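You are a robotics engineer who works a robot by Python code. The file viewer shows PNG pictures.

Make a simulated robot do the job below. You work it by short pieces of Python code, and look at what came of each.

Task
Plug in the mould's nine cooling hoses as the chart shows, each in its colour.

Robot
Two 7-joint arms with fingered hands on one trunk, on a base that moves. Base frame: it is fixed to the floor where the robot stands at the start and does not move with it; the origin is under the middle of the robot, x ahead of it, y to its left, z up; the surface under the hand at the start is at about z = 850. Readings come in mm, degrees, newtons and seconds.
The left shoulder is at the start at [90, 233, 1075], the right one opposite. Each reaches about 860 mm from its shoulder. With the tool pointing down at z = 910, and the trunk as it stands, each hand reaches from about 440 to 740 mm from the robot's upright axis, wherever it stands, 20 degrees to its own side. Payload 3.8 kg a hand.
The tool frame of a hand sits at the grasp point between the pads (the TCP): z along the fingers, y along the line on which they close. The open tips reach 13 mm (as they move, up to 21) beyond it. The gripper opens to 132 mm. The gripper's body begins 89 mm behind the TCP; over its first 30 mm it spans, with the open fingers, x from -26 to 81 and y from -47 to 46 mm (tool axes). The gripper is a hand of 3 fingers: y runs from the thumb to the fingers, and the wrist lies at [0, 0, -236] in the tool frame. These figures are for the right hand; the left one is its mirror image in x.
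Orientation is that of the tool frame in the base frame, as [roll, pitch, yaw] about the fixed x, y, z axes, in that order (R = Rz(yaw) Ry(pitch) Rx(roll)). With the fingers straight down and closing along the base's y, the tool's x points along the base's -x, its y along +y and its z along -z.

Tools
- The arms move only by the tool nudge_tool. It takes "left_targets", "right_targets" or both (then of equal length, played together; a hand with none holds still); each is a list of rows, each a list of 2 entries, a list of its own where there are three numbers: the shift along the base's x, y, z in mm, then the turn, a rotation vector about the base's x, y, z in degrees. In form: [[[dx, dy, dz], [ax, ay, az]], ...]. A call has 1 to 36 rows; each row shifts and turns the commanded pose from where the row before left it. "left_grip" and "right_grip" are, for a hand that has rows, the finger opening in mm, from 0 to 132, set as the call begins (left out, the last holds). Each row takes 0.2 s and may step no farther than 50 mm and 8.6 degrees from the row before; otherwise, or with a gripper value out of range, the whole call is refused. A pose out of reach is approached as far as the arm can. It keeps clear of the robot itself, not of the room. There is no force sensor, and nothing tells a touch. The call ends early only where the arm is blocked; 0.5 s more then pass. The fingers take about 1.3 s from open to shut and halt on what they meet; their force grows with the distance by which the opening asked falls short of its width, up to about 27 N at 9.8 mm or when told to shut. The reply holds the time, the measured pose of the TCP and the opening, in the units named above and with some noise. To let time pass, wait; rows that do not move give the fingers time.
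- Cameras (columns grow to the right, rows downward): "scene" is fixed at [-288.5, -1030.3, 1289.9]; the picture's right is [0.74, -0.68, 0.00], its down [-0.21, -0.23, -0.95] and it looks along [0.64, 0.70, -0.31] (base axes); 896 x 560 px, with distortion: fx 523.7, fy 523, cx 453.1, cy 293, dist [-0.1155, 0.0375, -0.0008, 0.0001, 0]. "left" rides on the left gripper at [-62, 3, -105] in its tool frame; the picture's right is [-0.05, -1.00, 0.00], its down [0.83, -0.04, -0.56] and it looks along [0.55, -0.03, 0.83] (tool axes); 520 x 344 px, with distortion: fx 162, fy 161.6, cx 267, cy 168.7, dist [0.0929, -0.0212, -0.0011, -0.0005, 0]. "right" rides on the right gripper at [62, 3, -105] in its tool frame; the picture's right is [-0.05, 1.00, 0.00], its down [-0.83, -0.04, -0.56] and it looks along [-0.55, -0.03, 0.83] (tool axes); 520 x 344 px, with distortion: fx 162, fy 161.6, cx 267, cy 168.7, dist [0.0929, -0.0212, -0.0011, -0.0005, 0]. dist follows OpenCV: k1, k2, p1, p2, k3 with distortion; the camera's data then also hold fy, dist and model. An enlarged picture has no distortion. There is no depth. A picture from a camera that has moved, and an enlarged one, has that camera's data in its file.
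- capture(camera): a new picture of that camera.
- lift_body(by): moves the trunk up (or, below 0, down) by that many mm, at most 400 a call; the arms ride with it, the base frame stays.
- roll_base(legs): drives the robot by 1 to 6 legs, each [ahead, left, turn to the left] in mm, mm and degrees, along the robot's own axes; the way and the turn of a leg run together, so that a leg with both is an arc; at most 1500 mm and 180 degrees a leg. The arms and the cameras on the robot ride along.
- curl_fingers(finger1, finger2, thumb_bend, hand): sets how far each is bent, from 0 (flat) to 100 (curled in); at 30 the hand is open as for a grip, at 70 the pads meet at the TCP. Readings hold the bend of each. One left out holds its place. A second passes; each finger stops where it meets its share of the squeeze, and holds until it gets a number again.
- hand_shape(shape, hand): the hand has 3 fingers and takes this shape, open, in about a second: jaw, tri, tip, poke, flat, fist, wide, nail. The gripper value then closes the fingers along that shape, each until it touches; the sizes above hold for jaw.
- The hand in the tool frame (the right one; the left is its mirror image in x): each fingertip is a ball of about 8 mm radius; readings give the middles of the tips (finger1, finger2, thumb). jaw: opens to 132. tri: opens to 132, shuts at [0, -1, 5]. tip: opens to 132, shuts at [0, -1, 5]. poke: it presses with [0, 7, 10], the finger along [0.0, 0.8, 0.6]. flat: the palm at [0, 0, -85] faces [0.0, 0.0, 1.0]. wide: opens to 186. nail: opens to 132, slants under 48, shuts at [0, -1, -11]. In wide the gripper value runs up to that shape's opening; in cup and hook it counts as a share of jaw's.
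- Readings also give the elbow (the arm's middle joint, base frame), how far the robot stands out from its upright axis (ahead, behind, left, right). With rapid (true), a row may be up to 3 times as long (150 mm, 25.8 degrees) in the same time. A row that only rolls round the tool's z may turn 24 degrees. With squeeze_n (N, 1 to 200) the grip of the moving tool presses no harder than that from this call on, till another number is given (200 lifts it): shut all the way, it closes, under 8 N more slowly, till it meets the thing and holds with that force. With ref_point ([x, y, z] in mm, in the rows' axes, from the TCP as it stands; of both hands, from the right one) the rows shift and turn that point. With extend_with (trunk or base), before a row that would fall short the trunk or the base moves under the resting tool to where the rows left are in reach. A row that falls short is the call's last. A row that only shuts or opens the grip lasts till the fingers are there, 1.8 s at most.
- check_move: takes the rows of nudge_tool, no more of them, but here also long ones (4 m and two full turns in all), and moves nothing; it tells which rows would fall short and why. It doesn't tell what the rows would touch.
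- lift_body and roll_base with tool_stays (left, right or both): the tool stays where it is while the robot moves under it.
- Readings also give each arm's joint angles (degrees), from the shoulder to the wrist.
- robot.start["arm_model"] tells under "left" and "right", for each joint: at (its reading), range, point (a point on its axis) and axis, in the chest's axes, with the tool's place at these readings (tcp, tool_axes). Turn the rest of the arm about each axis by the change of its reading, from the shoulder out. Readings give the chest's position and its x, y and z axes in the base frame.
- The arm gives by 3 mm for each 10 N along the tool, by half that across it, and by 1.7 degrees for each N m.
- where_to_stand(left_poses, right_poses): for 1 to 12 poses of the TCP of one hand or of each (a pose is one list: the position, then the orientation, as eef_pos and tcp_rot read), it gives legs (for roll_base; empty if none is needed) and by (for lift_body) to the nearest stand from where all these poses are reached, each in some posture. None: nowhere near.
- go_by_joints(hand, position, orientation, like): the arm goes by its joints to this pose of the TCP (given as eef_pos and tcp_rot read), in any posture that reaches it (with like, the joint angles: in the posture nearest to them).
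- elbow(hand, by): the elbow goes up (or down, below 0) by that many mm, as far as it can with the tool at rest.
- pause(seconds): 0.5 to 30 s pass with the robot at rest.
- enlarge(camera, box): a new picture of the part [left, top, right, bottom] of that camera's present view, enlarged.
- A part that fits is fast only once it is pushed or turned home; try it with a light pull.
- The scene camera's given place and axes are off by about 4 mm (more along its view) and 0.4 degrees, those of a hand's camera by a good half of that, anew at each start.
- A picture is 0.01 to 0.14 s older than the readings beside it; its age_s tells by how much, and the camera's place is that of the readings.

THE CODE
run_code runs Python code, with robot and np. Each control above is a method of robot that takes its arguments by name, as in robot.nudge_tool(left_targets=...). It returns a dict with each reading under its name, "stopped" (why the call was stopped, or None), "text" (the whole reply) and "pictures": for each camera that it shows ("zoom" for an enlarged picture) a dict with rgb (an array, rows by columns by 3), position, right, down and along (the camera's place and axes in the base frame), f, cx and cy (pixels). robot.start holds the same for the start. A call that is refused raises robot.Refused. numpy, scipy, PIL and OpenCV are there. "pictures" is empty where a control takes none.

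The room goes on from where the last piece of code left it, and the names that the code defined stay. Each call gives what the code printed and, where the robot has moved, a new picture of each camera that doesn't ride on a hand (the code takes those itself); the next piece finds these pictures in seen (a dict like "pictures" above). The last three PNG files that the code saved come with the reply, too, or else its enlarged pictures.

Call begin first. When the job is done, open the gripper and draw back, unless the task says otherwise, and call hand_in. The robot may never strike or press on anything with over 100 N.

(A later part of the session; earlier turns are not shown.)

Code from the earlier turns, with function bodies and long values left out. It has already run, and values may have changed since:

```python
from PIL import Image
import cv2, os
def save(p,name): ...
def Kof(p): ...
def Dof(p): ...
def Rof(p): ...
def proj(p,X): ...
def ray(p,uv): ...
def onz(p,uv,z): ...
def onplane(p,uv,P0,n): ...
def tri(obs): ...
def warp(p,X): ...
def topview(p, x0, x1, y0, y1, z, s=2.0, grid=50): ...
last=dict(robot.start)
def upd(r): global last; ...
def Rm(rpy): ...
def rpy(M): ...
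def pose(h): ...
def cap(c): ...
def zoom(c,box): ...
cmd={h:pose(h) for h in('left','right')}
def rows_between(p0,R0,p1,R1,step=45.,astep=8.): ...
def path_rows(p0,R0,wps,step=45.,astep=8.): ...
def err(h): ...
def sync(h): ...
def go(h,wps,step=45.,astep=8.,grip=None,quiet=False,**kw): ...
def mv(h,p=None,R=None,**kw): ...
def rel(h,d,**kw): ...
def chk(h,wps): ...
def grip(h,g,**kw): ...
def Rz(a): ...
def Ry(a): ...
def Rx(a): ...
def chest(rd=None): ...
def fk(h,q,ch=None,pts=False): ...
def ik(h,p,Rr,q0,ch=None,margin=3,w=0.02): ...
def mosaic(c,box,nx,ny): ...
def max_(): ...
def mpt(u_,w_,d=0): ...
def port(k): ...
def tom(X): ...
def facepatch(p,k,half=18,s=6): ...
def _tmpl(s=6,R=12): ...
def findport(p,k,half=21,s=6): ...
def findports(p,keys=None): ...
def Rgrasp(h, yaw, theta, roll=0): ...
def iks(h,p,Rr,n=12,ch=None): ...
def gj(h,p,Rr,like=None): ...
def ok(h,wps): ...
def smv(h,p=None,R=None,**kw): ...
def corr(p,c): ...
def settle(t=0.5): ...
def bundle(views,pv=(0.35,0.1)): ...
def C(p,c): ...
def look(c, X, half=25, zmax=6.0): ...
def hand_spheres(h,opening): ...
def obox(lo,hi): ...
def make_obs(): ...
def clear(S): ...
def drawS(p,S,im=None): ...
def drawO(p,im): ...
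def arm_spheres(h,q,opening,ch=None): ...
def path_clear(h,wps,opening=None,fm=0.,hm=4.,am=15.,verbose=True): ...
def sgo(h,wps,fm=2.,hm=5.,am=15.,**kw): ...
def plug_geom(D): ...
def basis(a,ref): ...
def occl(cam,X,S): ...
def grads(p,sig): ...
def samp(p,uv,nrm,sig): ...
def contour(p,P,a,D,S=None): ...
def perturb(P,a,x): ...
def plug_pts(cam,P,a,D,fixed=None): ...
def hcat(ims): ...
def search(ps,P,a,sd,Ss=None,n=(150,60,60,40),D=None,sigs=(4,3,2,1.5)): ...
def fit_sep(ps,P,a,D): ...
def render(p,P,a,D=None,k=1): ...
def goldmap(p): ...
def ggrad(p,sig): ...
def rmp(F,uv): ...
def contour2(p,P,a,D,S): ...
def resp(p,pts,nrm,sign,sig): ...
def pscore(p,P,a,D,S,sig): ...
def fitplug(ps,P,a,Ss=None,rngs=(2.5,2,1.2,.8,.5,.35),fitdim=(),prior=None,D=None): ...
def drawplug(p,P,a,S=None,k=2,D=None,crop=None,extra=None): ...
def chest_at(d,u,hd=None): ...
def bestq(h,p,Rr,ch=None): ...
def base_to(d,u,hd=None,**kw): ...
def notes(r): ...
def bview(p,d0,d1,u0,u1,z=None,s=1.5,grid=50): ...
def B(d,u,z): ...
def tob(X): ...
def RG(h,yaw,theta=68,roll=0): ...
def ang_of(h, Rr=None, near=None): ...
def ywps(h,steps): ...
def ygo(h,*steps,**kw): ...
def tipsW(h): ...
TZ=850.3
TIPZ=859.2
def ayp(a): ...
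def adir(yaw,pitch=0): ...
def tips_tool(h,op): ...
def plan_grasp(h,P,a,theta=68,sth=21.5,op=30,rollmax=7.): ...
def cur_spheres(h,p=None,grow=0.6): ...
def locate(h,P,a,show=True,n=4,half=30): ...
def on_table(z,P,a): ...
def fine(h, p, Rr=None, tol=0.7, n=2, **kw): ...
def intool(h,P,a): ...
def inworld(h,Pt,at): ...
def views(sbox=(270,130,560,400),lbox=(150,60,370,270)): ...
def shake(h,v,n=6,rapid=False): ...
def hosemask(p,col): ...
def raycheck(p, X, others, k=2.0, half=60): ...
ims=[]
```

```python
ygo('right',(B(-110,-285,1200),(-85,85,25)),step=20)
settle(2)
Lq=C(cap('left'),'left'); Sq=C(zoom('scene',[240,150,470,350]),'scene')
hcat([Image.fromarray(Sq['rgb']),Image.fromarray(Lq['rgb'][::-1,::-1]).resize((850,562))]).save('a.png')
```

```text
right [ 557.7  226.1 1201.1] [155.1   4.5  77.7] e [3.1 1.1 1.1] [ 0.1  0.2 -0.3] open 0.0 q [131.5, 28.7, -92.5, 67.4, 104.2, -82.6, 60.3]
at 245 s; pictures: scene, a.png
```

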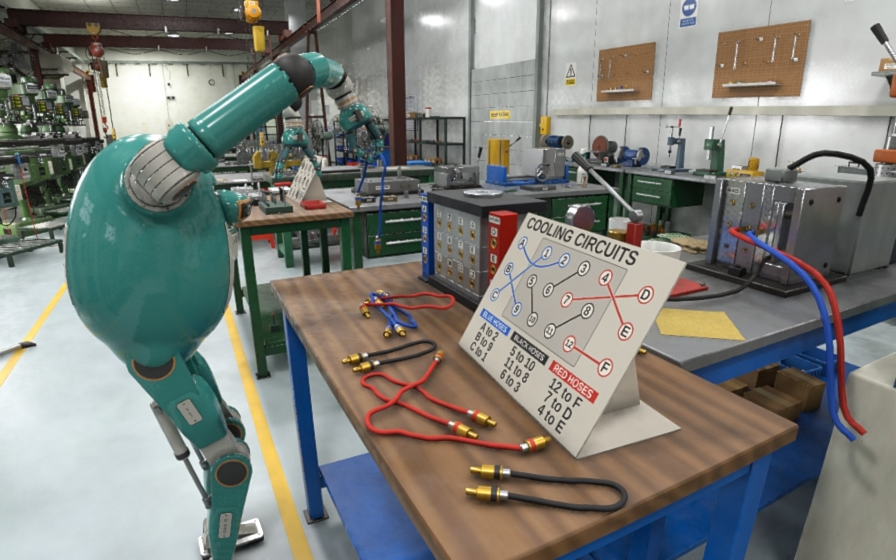

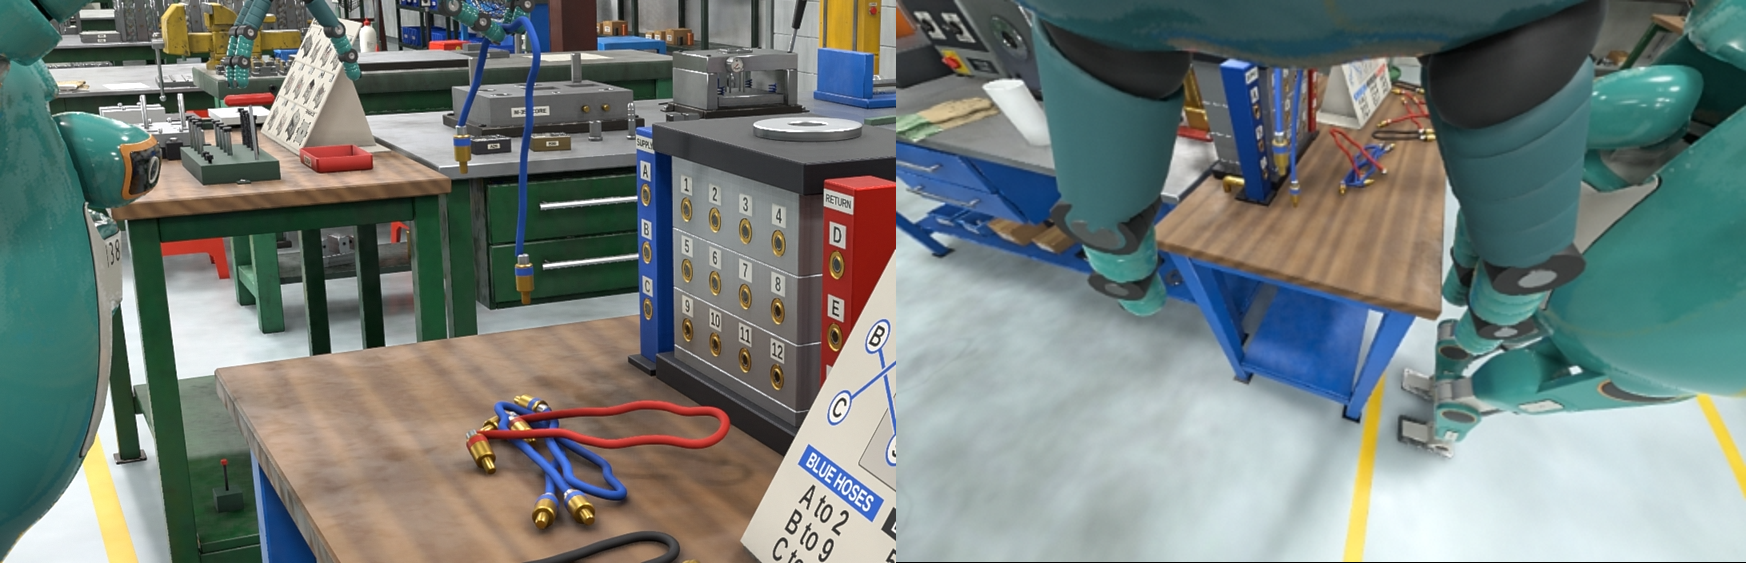

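```python
for s_,l_ in[((463,173),(283.5,239)),((526,303),(275,216.4))]:
    X,res=tri([(Sq,s_),(Lq,l_)]); print(tob(X),res)
```

```text
[-129.2 -381.6 1038.7] [0.3 0.3]
[-104.3 -276.6  909.7] [4.1 4.1]
at 245 s; pictures: none, as the robot has not moved
```

```python
ygo('right',(B(-95,-245,1190),None),(B(-95,-245,1135),None),(B(-190,-250,1030),(-88,90,15)),(B(-250,-262,960),(-90,90,5)),(B(-295,-275,885),(-90,90,0)),step=15)
Lq=C(zoom('left',[150,100,370,300]),'left'); bview(Lq,-420,50,-420,200,s=1.3).save('a.png')
```

```text
right [375.1 261.8 885.4] [-179.6    0.3   75.1] e [ 1.8 -1.2  0.4] [-0.2  0.5  0. ] open 0.0 q [108.8, 28.3, -101.9, 103.1, 98.4, -61.4, 91.8]
at 257 s; pictures: scene, a.png
```

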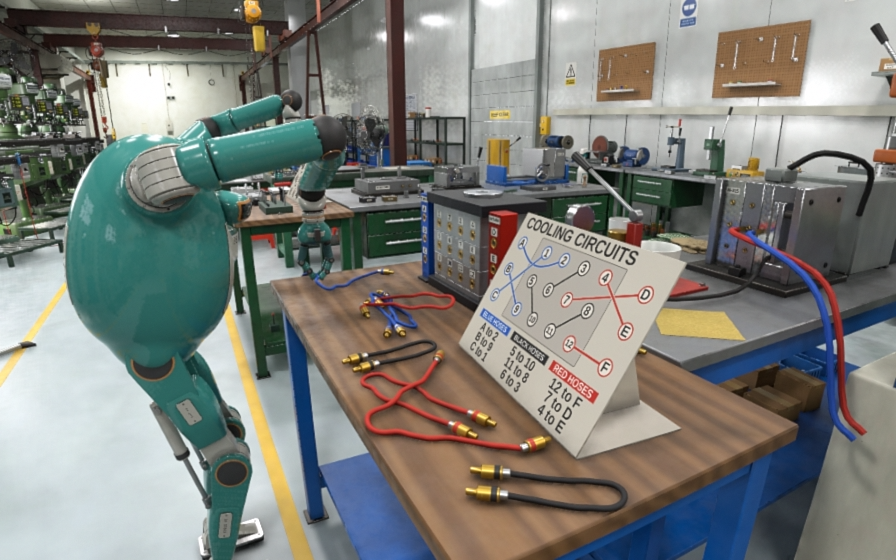

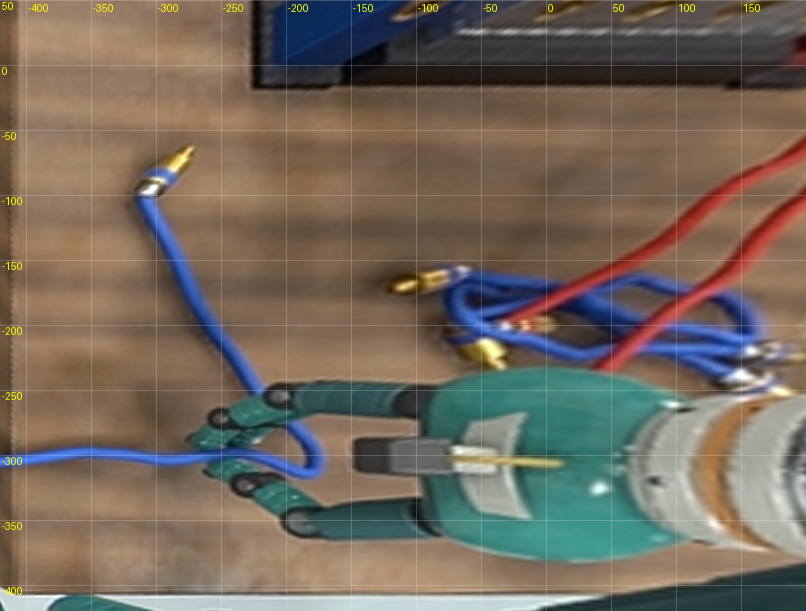

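```python
ygo('right',(B(-290,-250,905),(-95,90)),(B(-275,-270,900),(-150,90)),step=15,astep=5)
Lq=C(zoom('left',[150,100,370,300]),'left'); bview(Lq,-420,50,-470,150,s=1.3).save('a.png')
```

```text
right [389.4 252.7 900.5] [-179.6    0.4   15. ] e [-1.9 -0.3  0.5] [ 0.3  0.5 -0.1] open 0.0 q [112.2, 29.1, -104.7, 100.5, 104.1, -59.3, 146.5]
at 264 s; pictures: scene, a.png
```

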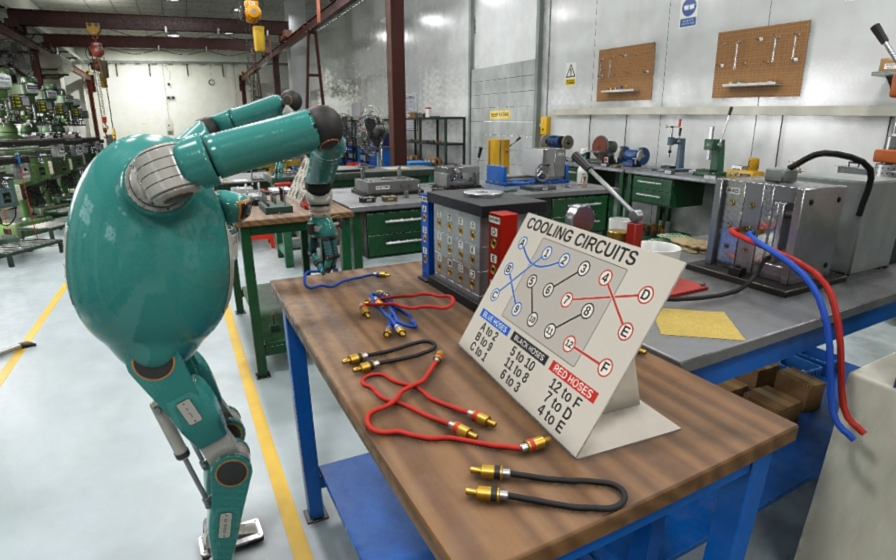

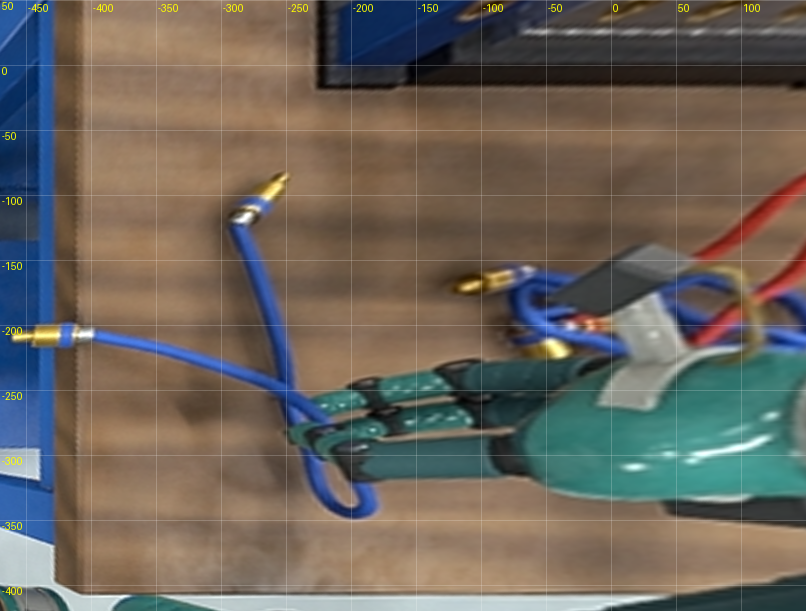

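```python
ygo('right',(B(-275,-270,960),None),(B(-275,-215,960),(-168,90)),step=15,astep=5)
Lq=C(zoom('left',[150,100,370,300]),'left'); Sq=C(zoom('scene',[260,210,420,330]),'scene')
hcat([Image.fromarray(Sq['rgb']),Image.fromarray(Lq['rgb'][::-1,::-1]).resize((843,562))]).save('a.png')
```

```text
right [377.2 199.6 959.9] [-179.7    0.3   -3.2] e [ 0.  -0.3 -0.1] [ 0.3  0.3 -0.3] open 0.0 q [118.4, 41.6, -104.8, 109.2, 109.1, -61.5, 159.8]
at 267 s; pictures: scene, a.png
```

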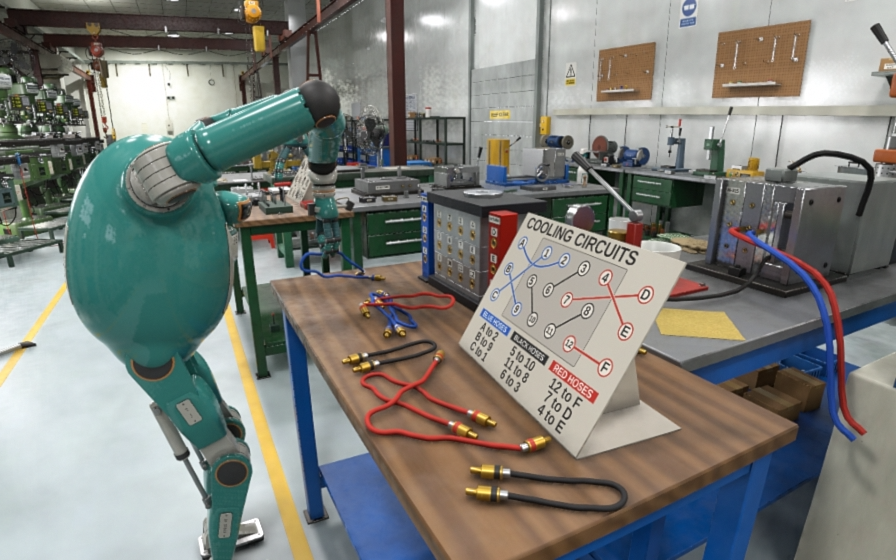

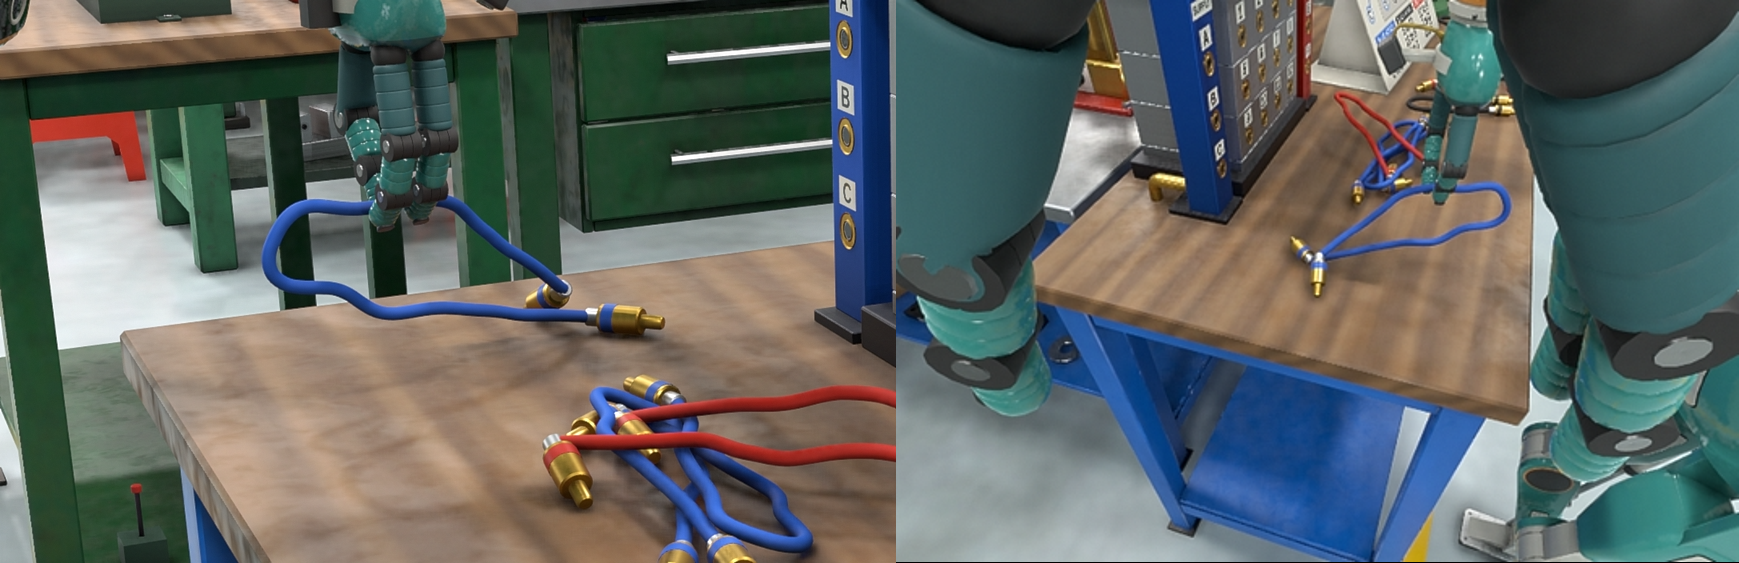

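```python
ygo('right',(B(-280,-235,878),None),step=12)
grip('right',35,squeeze_n=200)
ygo('right',(B(-280,-235,960),None),(B(-200,-60,1030),(-60,95)),(B(-150,-60,1030),(0,105)),grip=35)
grip('right',120)
Rm_=C(mosaic('right',[100,20,440,260],2,2),'right'); bview(Rm_,-400,0,-400,260,z=TZ+10,s=2).save('a.png')
```

```text
right [377.  221.2 878.8] [-179.7    0.3   -3.2] e [-0.5  0.7  0.8] [ 0.3  0.3 -0.3] open 0.0 q [111.9, 32.8, -109.6, 105.7, 100.9, -54.3, 165.5]
right open 36.9 [[12.5, 26.3, 4.7], [-11.9, 25.9, 5.0], [0.1, -26.8, 3.7]]
right [ 458.    19.6 1031.6] [-179.8  -15.   165.1] e [-0.1  1.7  1.6] [-0.2  0.   0.1] open 36.8 q [102.8, 49.0, -86.5, 68.1, 114.6, -98.7, -50.7]
right open 119.0 [[12.3, 68.2, 4.5], [-11.2, 67.3, 5.1], [0.1, -69.3, 4.3]]
at 277 s; pictures: scene, a.png
```

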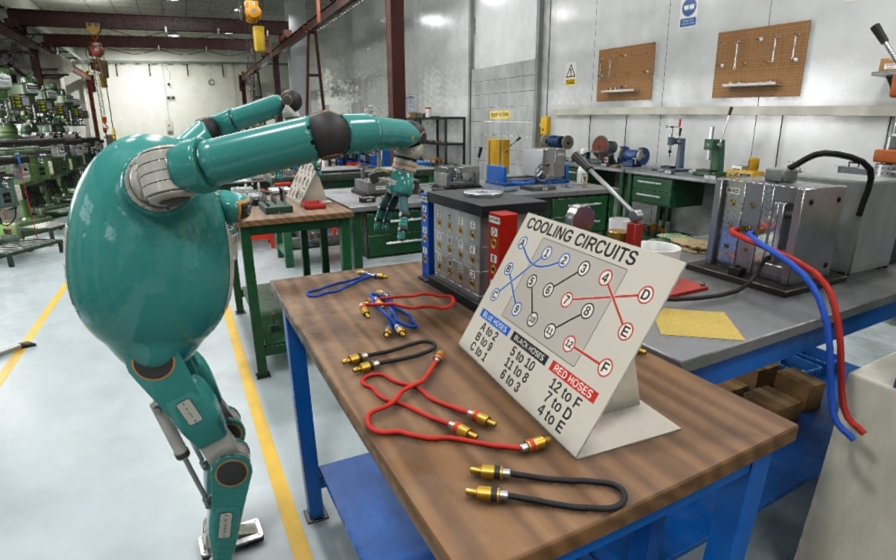

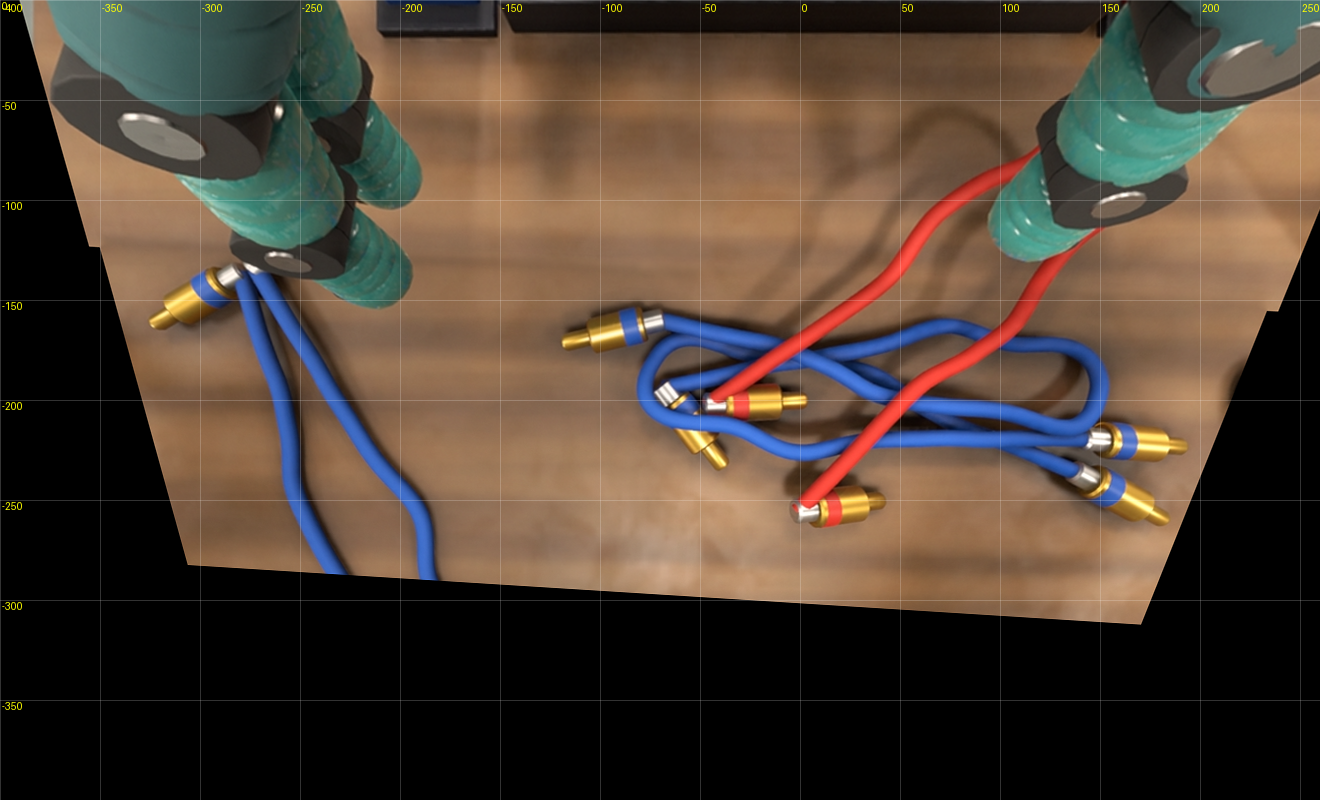

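```python
ygo('right',(B(-150,90,1010),(0,100)))
Rq=C(zoom('right',[170,60,350,200]),'right'); Sq=C(zoom('scene',[340,260,480,350]),'scene')
bview(Rq,-280,-20,-80,230,z=890,s=2.2).save('a.png'); save(Sq,'b.png')
```

```text
right [ 419.  -127.1 1012.2] [-180.    -9.8  165. ] e [-0.5 -0.1  2.2] [-0.1 -0.2 -0.1] open 119.1 q [97.8, 66.6, -87.9, 73.5, 109.0, -93.6, -64.5]
at 279 s; pictures: scene, a.png, b.png
```

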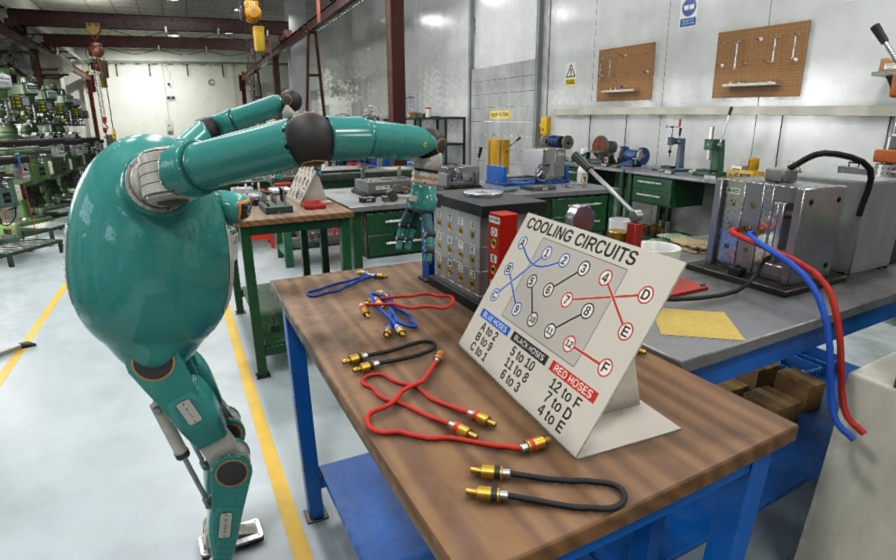

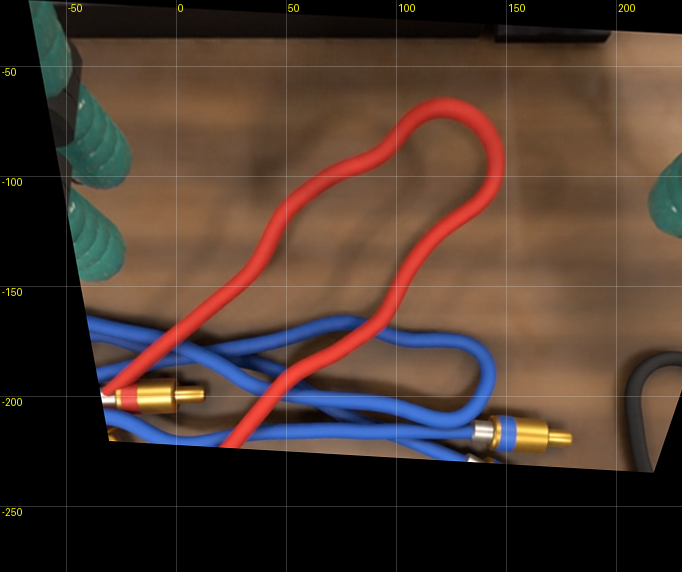

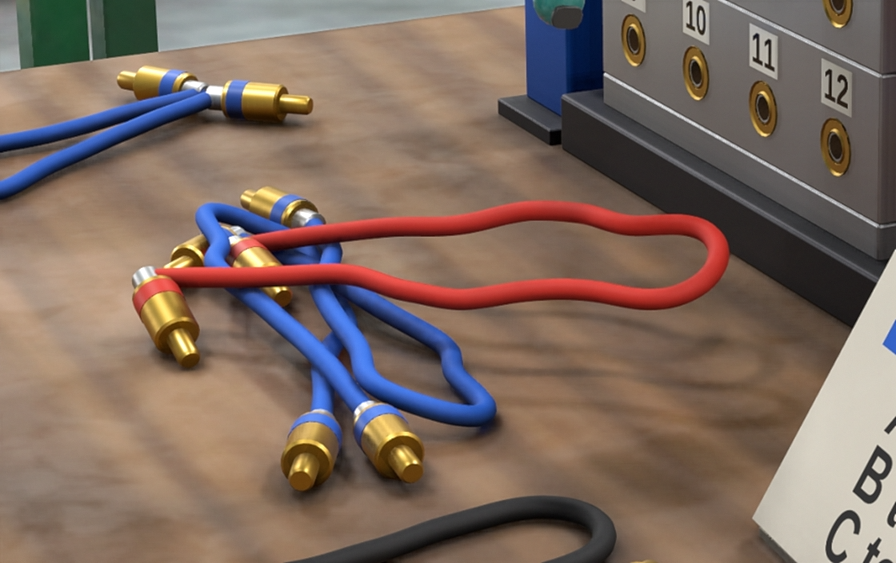

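```python
def hose3d(pA,X,pB,col,z0=850,z1=990):
    uv=proj(pA,X); zs=np.arange(z0,z1,0.5); d=ray(pA,uv); pts=pA['position']+np.outer((zs-pA['position'][2])/d[2],d)
    m=rmp(cv2.GaussianBlur(hosemask(pB,col),(0,0),1),proj(pB,pts))>0.5
    out=[];i=0
    while i<len(zs):
        if m[i]:
            j=i
            while j+1<len(zs) and m[j+1]: j+=1
            out.append(((pts[i]+pts[j])/2,zs[j]-zs[i])); i=j
        i+=1
    for x,w in out: print('cand',tob(x),'width',w)
    return [x for x,w in out]
cs=hose3d(Rq,B(-122,121,890),Sq,'red')
def pinch(h,X,yaw,op=26,sq=12,th=90,roll=0):
    Rr=RG(h,yaw,th,roll); p=X-Rr@[0,0,4.5]; T=tips_tool(h,op)@Rr.T+p; p=p+[0,0,max(0,TIPZ+.2-T[:,2].min())]
    if not ygo(h,(p+[0,0,55],(yaw,th,roll)),grip=op,quiet=True): return None
    if not path_clear(h,[(p,Rr)],op,-1,3,10): return None
    mv(h,p+[0,0,12],quiet=True); fine(h,p,step=8)
    z1=look(h,X,35); grip(h,0,squeeze_n=sq); rel(h,[0,0,40],step=12,quiet=True); z2=look(h,pose(h)[0],35)
    return hcat([Image.fromarray(z1['rgb']).rotate(180),Image.fromarray(z2['rgb']).rotate(180)])
if cs and 870<cs[0][2]<905:
    im=pinch('right',cs[0],-52); im.save('a.png')
```

```text
cand [-120.3  121.9  884.5] width 8.0
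cand [-129.7  117.   915.5] width 7.0
right open 0.1 [[11.5, 6.9, 7.1], [-11.5, 7.3, 7.1], [-0.4, -14.9, 6.4]]
at 287 s; pictures: scene, a.png
```

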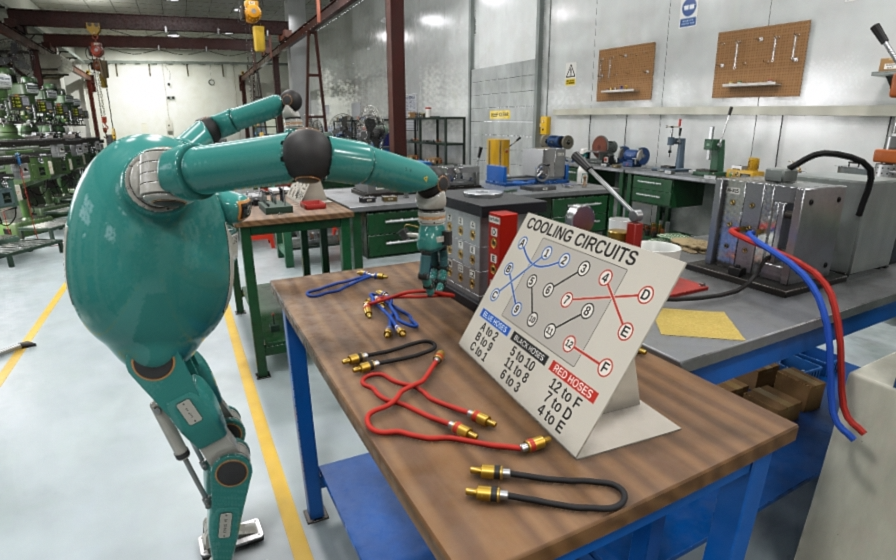

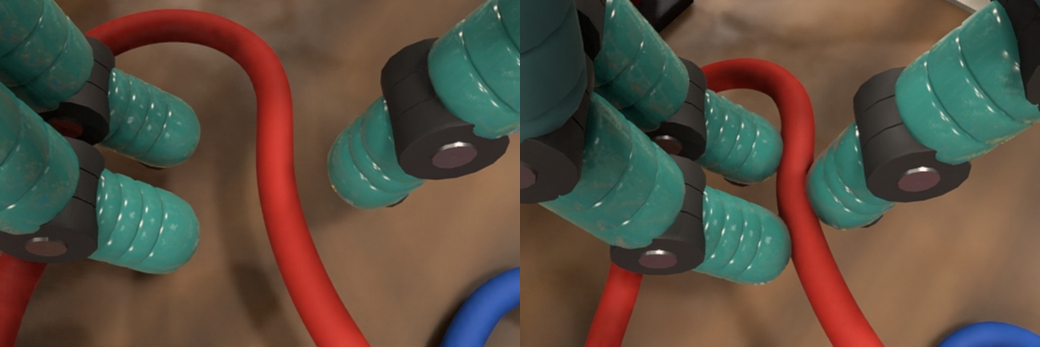

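```python
ygo('right',(B(-140,80,1020),(-55,70)),(B(-170,40,1130),(-60,45)),step=15)
views((300,170,490,350),(170,100,370,250)).save('a.png')
```

```text
right [ 411.1  -73.8 1133.1] [-179.9   45.1  105.1] e [-1.9 -0.2  3.1] [-0.1  0.  -0.1] open 0.1 q [120.7, 63.4, -98.0, 111.4, 78.6, -104.2, 35.3]
at 292 s; pictures: scene, a.png
```

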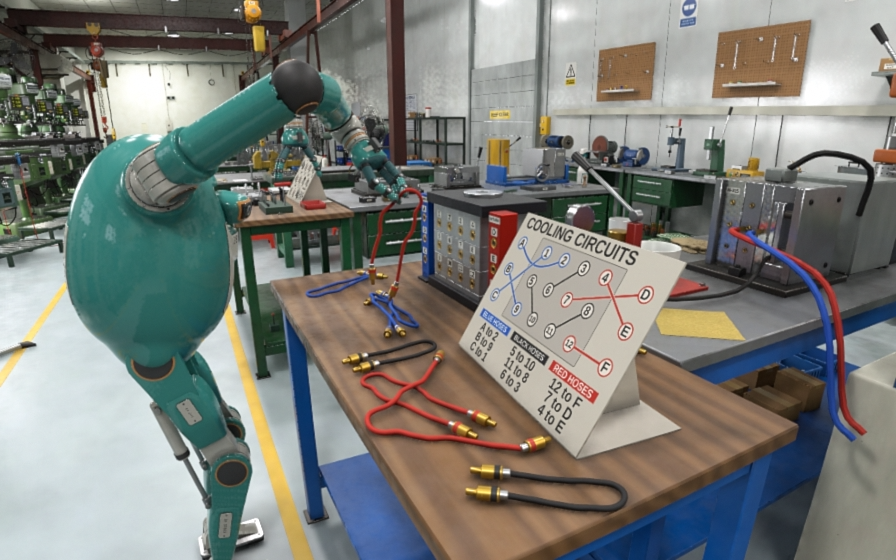

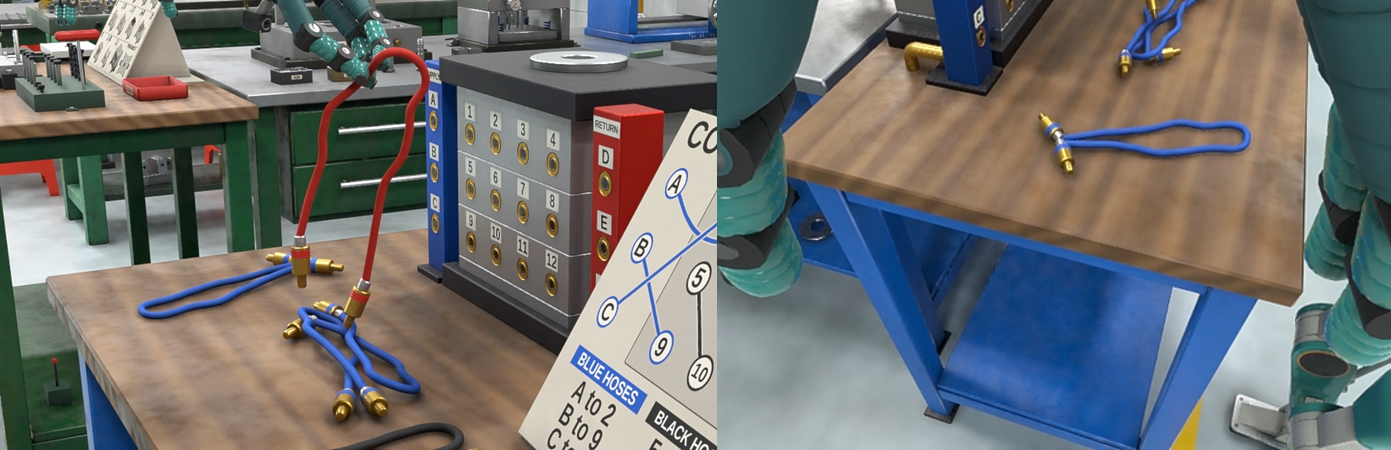

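```python
ygo('right',(B(-170,40,1170),None),(B(-105,-60,1170),(-85,50)),step=15)
settle(1)
ygo('right',(B(-105,-60,1120),None),(B(-105,30,1030),(-88,65)),(B(-105,110,935),(-90,85)),(B(-105,155,885),(-90,90)),step=15)
Rq=C(cap('right'),'right')
views((300,210,490,350),(170,60,370,210)).save('a.png')
```

```text
right [ 500.5    7.  1172.6] [-179.7   40.3   80.2] e [-1.1  0.7  2.6] [-0.3  0.3 -0.1] open 0.1 q [130.2, 30.8, -113.7, 59.9, 104.4, -106.6, 34.5]
right [ 445.3 -200.1  886.5] [-179.9    0.2   75.2] e [-0.9  1.3  1.5] [-0.2  0.1  0.1] open 0.1 q [94.1, 63.3, -108.0, 64.3, 114.3, -65.9, 12.6]
at 304 s; pictures: scene, a.png
```

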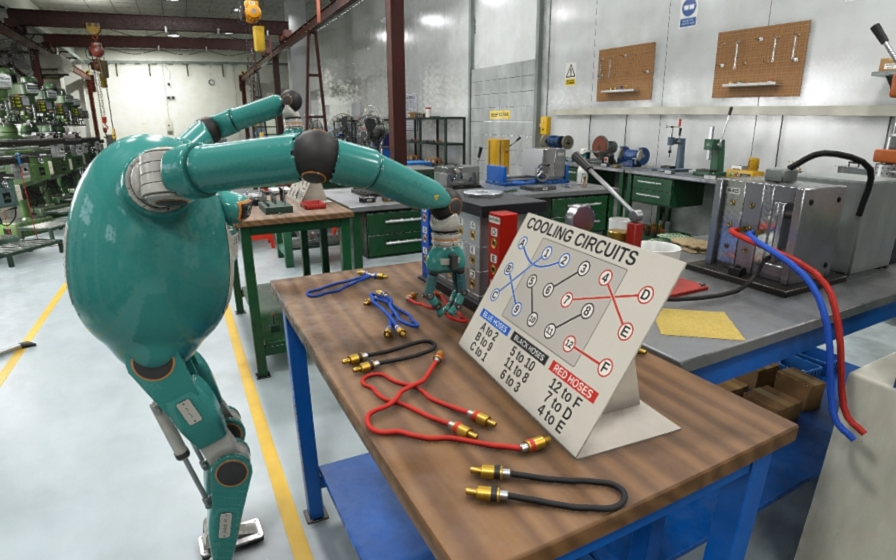

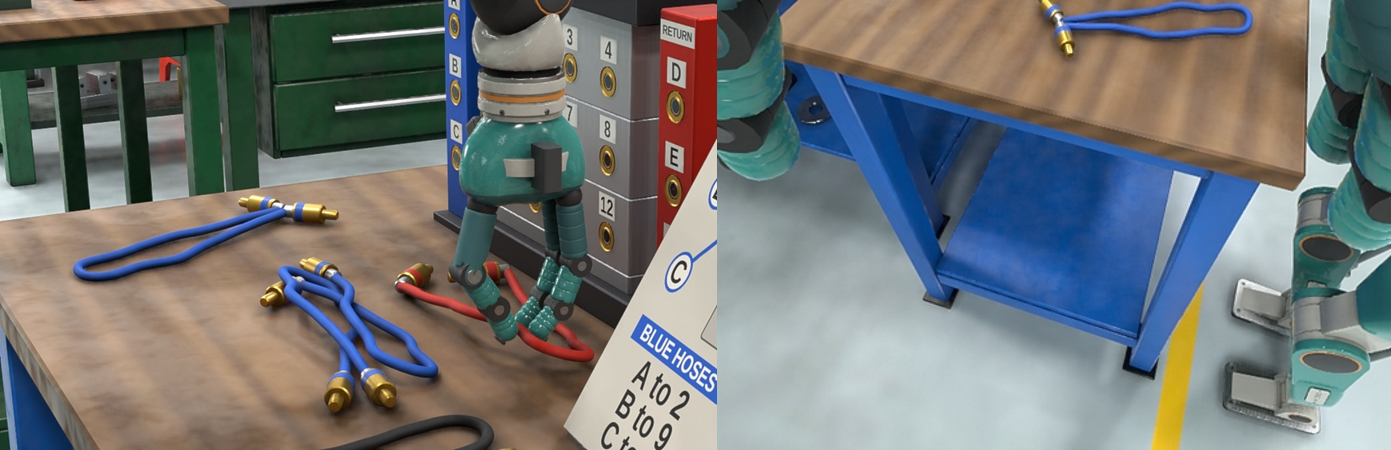

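```python
ygo('right',(B(-112,185,872),None),step=10)
grip('right',30,squeeze_n=200)
def survey(d=-150,u=0,z=1030,box=(-400,0,-330,330),s=1.8,th=105,first=None):
    st=[] if first is None else list(first)
    ygo('right',*st,(B(d,u,z),(0,th)),quiet=True); grip('right',125)
    p=C(mosaic('right',[100,20,440,260],2,2),'right'); bview(p,*box,z=TZ+9,s=s).save('a.png'); return p
Rm_=survey(-170,20,1040,first=[(B(-112,185,960),None)])
```

```text
right [ 430.7 -228.8  873.4] [-179.8    0.3   75.2] e [-1.  -0.2  1.4] [-0.2  0.3  0.1] open 0.1 q [91.2, 65.1, -107.0, 62.4, 114.3, -65.4, 8.6]
right open 31.2 [[12.1, 24.0, 4.6], [-12.2, 22.8, 5.0], [-0.8, -23.7, 3.8]]
right open 123.8 [[12.3, 70.2, 5.2], [-11.9, 70.0, 4.9], [0.1, -72.4, 3.9]]
at 311 s; pictures: scene, a.png
```

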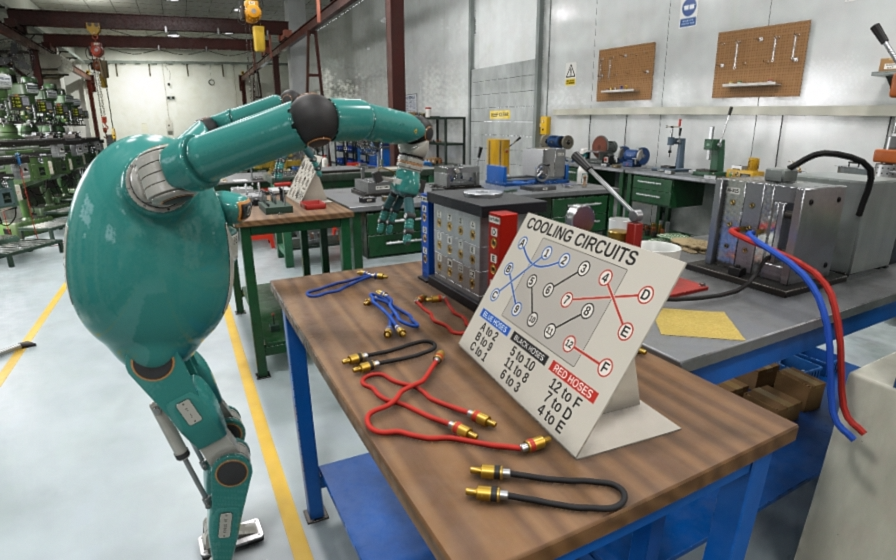

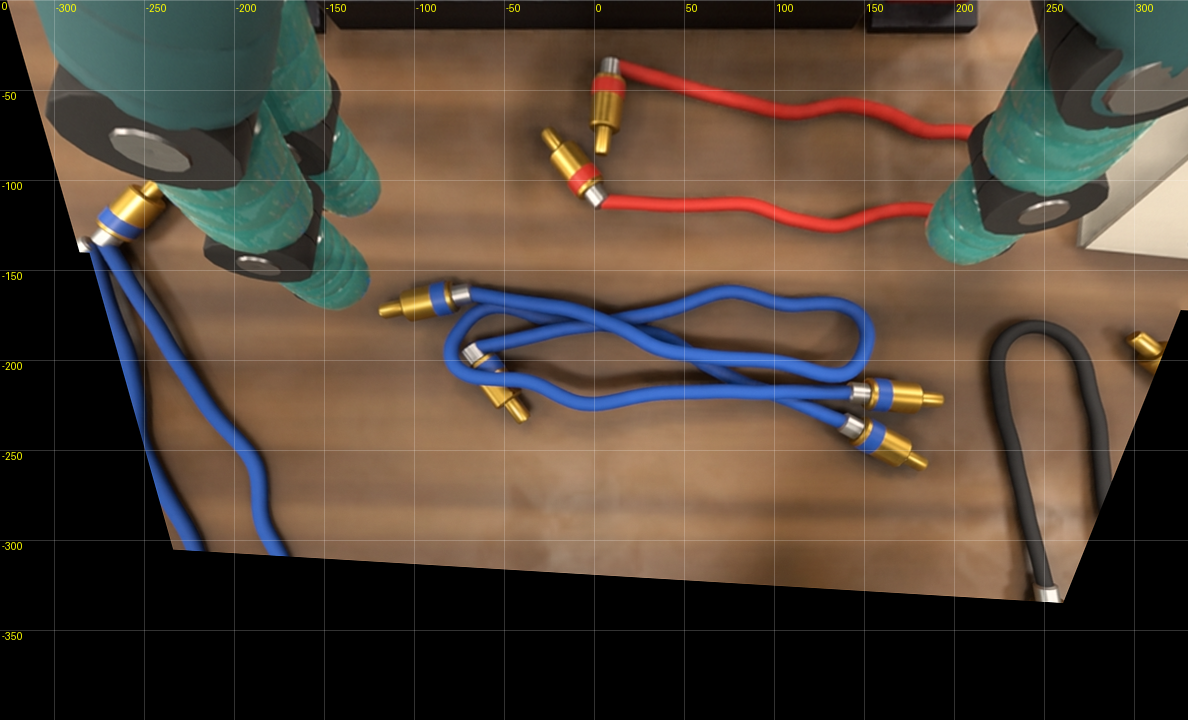

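```python
HOLD={}
def guess(tip,rear,z=859.3,pitch=0):
    v=np.array(tip,float)-rear; yaw=np.degrees(np.arctan2(-v[1],v[0])); a=adir(yaw,pitch)
    return B(tip[0],tip[1],z)-14*a,a
def hover(h,P,a,via=(),theta=68,sth=21.5,op=30,yawn=None,hz=28,**kw):
    zo,pg,ang=plan_grasp(h,P,a,theta,sth,op); ang=list(ang)
    if yawn is not None: ang[0]+=360*np.round((yawn-ang[0])/360)
    if not ygo(h,*via,(pg+[0,0,70],ang),(pg+[0,0,hz],ang),grip=op,quiet=True,**kw): return None
    settle(); P,a,im,z=locate(h,P,a); P,t=on_table(z,P,a); print('on table',tob(P),round(t,4),'q',last[h+'_joint angles'])
    return P,a,im
def take(h,P,a,theta=68,sth=21.5,op=30,lift=30):
    zo,pg,ang=plan_grasp(h,P,a,theta,sth,op); Rr=RG(h,*ang)
    if not (ok(h,[(pg+[0,0,10],Rr),(pg,Rr)]) and path_clear(h,[(pg+[0,0,10],Rr),(pg,Rr)],op,-1,3,8)): return None
    fine(h,pg+[0,0,10],Rr,step=15); fine(h,pg,step=8,n=1); print('zo',round(zo,1),'ang',np.array(ang),'at',pose(h)[0]-pg,'tips z',tipsW(h)[:,2])
    p,Rr=pose(h); Pt=(P-p)@Rr; at=a@Rr
    grip(h,0,squeeze_n=200); rel(h,[0,0,lift],step=10,quiet=True); settle()
    HOLD[h]=(Pt,at); return inhand(h)
def inhand(h):
    P,a,im,z=locate(h,*inworld(h,*HOLD[h]),n=3); HOLD[h]=intool(h,P,a); return im
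P,a=guess((-88,-238),(-133,-276))
o=hover('right',P,a,via=[(B(-150,-200,1000),(-20,75))])
if o: P,a,im=o; im.save('a.png')
```

```text
plug [-106.4 -248.6  856.7] [-43.3   0.8] scores [0.284, 0.282, 0.107, 0.058]
on table [-108.4 -250.1  859.6] -0.0258 q [109.3, 19.9, -106.8, 77.6, 85.4, -65.4, 34.3]
at 314 s; pictures: scene, a.png
```

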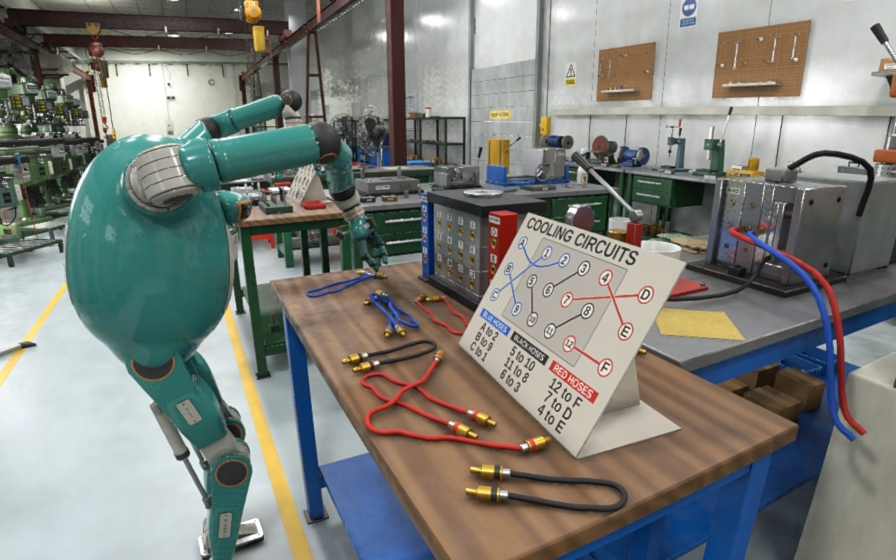

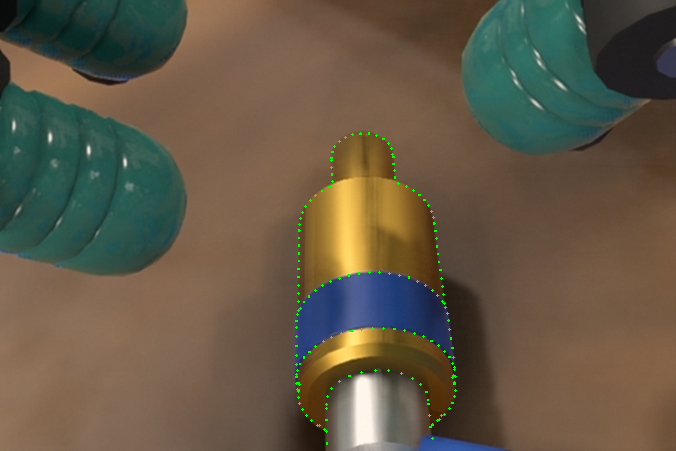

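```python
im=take('right',P,a); im.save('a.png')
```

```text
zo 3.1 ang [-43.3  67.2   7. ] at [-0.4  1.6  1.5] tips z [861.2 870.1 860.9]
right open 12.1 [[12.1, 12.6, 6.1], [-11.8, 13.8, 4.9], [1.3, -17.2, 3.7]]
plug [-120.5 -261.8  874.6] [-42.9 -37.8] scores [0.084, 0.078, 0.0]
in hand P [ 1.7 -3.7 20.7] theta 29.5 side -3.9 s [20.4  9.2 15.5] rad [ 3.8 20.4 10.8] lat [-6.8 78.6 79.8]
at 320 s; pictures: scene, a.png
```

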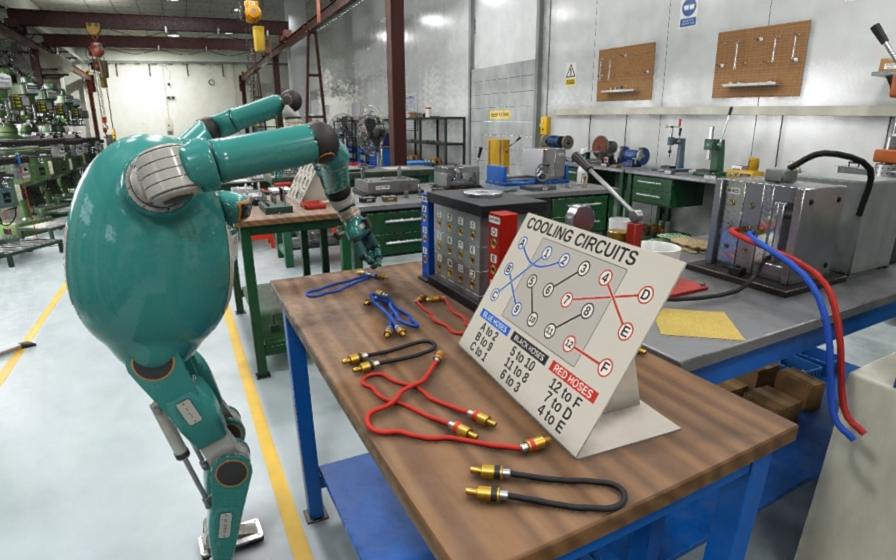

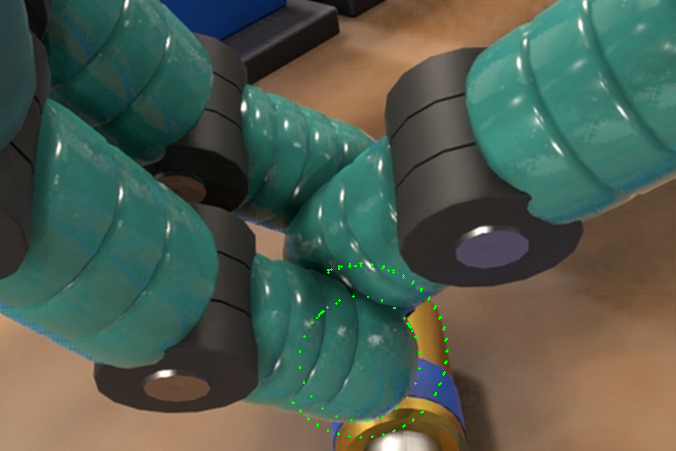

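```python
def take(h,P,a,theta=75,sth=22.5,op=28,lift=30,press=0.8,sq=200):
    zo,pg,ang=plan_grasp(h,P,a,theta,sth,op); Rr=RG(h,*ang)
    if not (ok(h,[(pg+[0,0,10],Rr),(pg,Rr)]) and path_clear(h,[(pg+[0,0,10],Rr),(pg,Rr)],op,-1.5,3,8)): return None
    fine(h,pg+[0,0,9],Rr,step=15,grip=op)
    rel(h,[0,0,-9],step=5,quiet=True)
    for i in range(3):
        e=pose(h)[0]-pg; d=-e*(np.abs(e)>0.8)
        if zo>0: d[2]=-(max(e[2],0)+press) if (i==0 or e[2]>0.8) else 0
        d=np.clip(d,-2,2)
        if not d.any(): break
        rel(h,d,quiet=True)
    print('zo',round(zo,1),'ang',np.array(ang),'at',pose(h)[0]-pg,'cmd',cmd[h][0]-pg,'tips z',tipsW(h)[:,2])
    p,Rr=pose(h); Pt=(P-p)@Rr; at=a@Rr
    grip(h,0,squeeze_n=sq); print('closed tips z',tipsW(h)[:,2])
    HOLD[h]=(Pt,at); im1=inhand(h)
    rel(h,[0,0,lift],step=8,quiet=True); settle(); print('lifted',last[h+'_opening'],last[h+'_fingertips'])
    return hcat([im1,inhand(h)])
grip('right',34)
o=hover('right',P,a,theta=75,sth=22.5,op=28)
if o: P,a,im=o; im.save('a.png')
```

```text
right open 32.9 [[12.2, 25.0, 4.6], [-11.9, 25.3, 5.1], [-0.3, -25.7, 3.9]]
plug [-107.3 -244.3  857.6] [-44.3   0.9] scores [0.261, 0.261, 0.261, 0.261]
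on table [-108.6 -245.5  859.6] -0.0171 q [108.1, 20.7, -104.3, 75.4, 90.7, -65.8, 31.5]
at 322 s; pictures: scene, a.png
```

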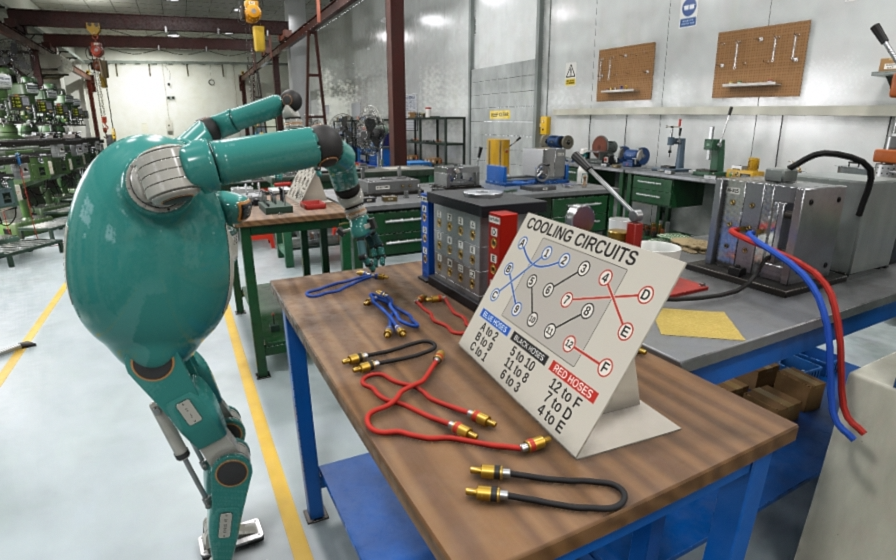

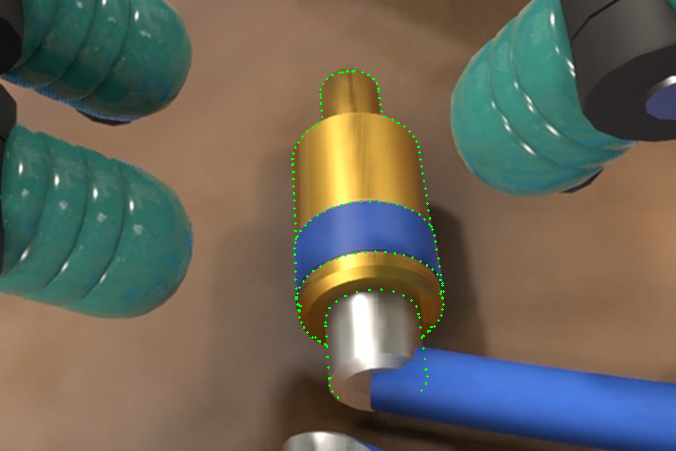

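```python
im=take('right',P,a); im.save('a.png')
```

```text
zo 2.0 ang [-44.3  74.1   6. ] at [0.4 0.7 2.5] cmd [ 0.6  0.6 -7.4] tips z [862.2 868.9 862.2]
right open 13.5 [[12.4, 13.7, 5.9], [-12.0, 14.3, 5.8], [-0.1, -17.2, 4.5]]
closed tips z [858.7 865.7 860.2]
plug [-105.2 -243.7  856.5] [-46.7   1. ] scores [0.248, 0.248, 0.248]
in hand P [-23.   -2.2  16.8] theta 74.9 side -2.3 s [37.7 14.2 24.7] rad [14.4 17.7 17.1] lat [ 5.1 25.9 20.1]
lifted 0.0 [[11.6, 0.3, 2.7], [-11.5, 0.5, 4.0], [-0.3, -1.5, 0.9]]
plug [-107.9 -243.4  878.3] [-46.7   0.9] scores [0.0, 0.0, 0.0]
in hand P [-23.   -2.2  16.8] theta 74.9 side -2.3 s [37.2 14.6 26.1] rad [4.7 9.6 9.4] lat [77.9 77.2 86.7]
at 330 s; pictures: scene, a.png
```

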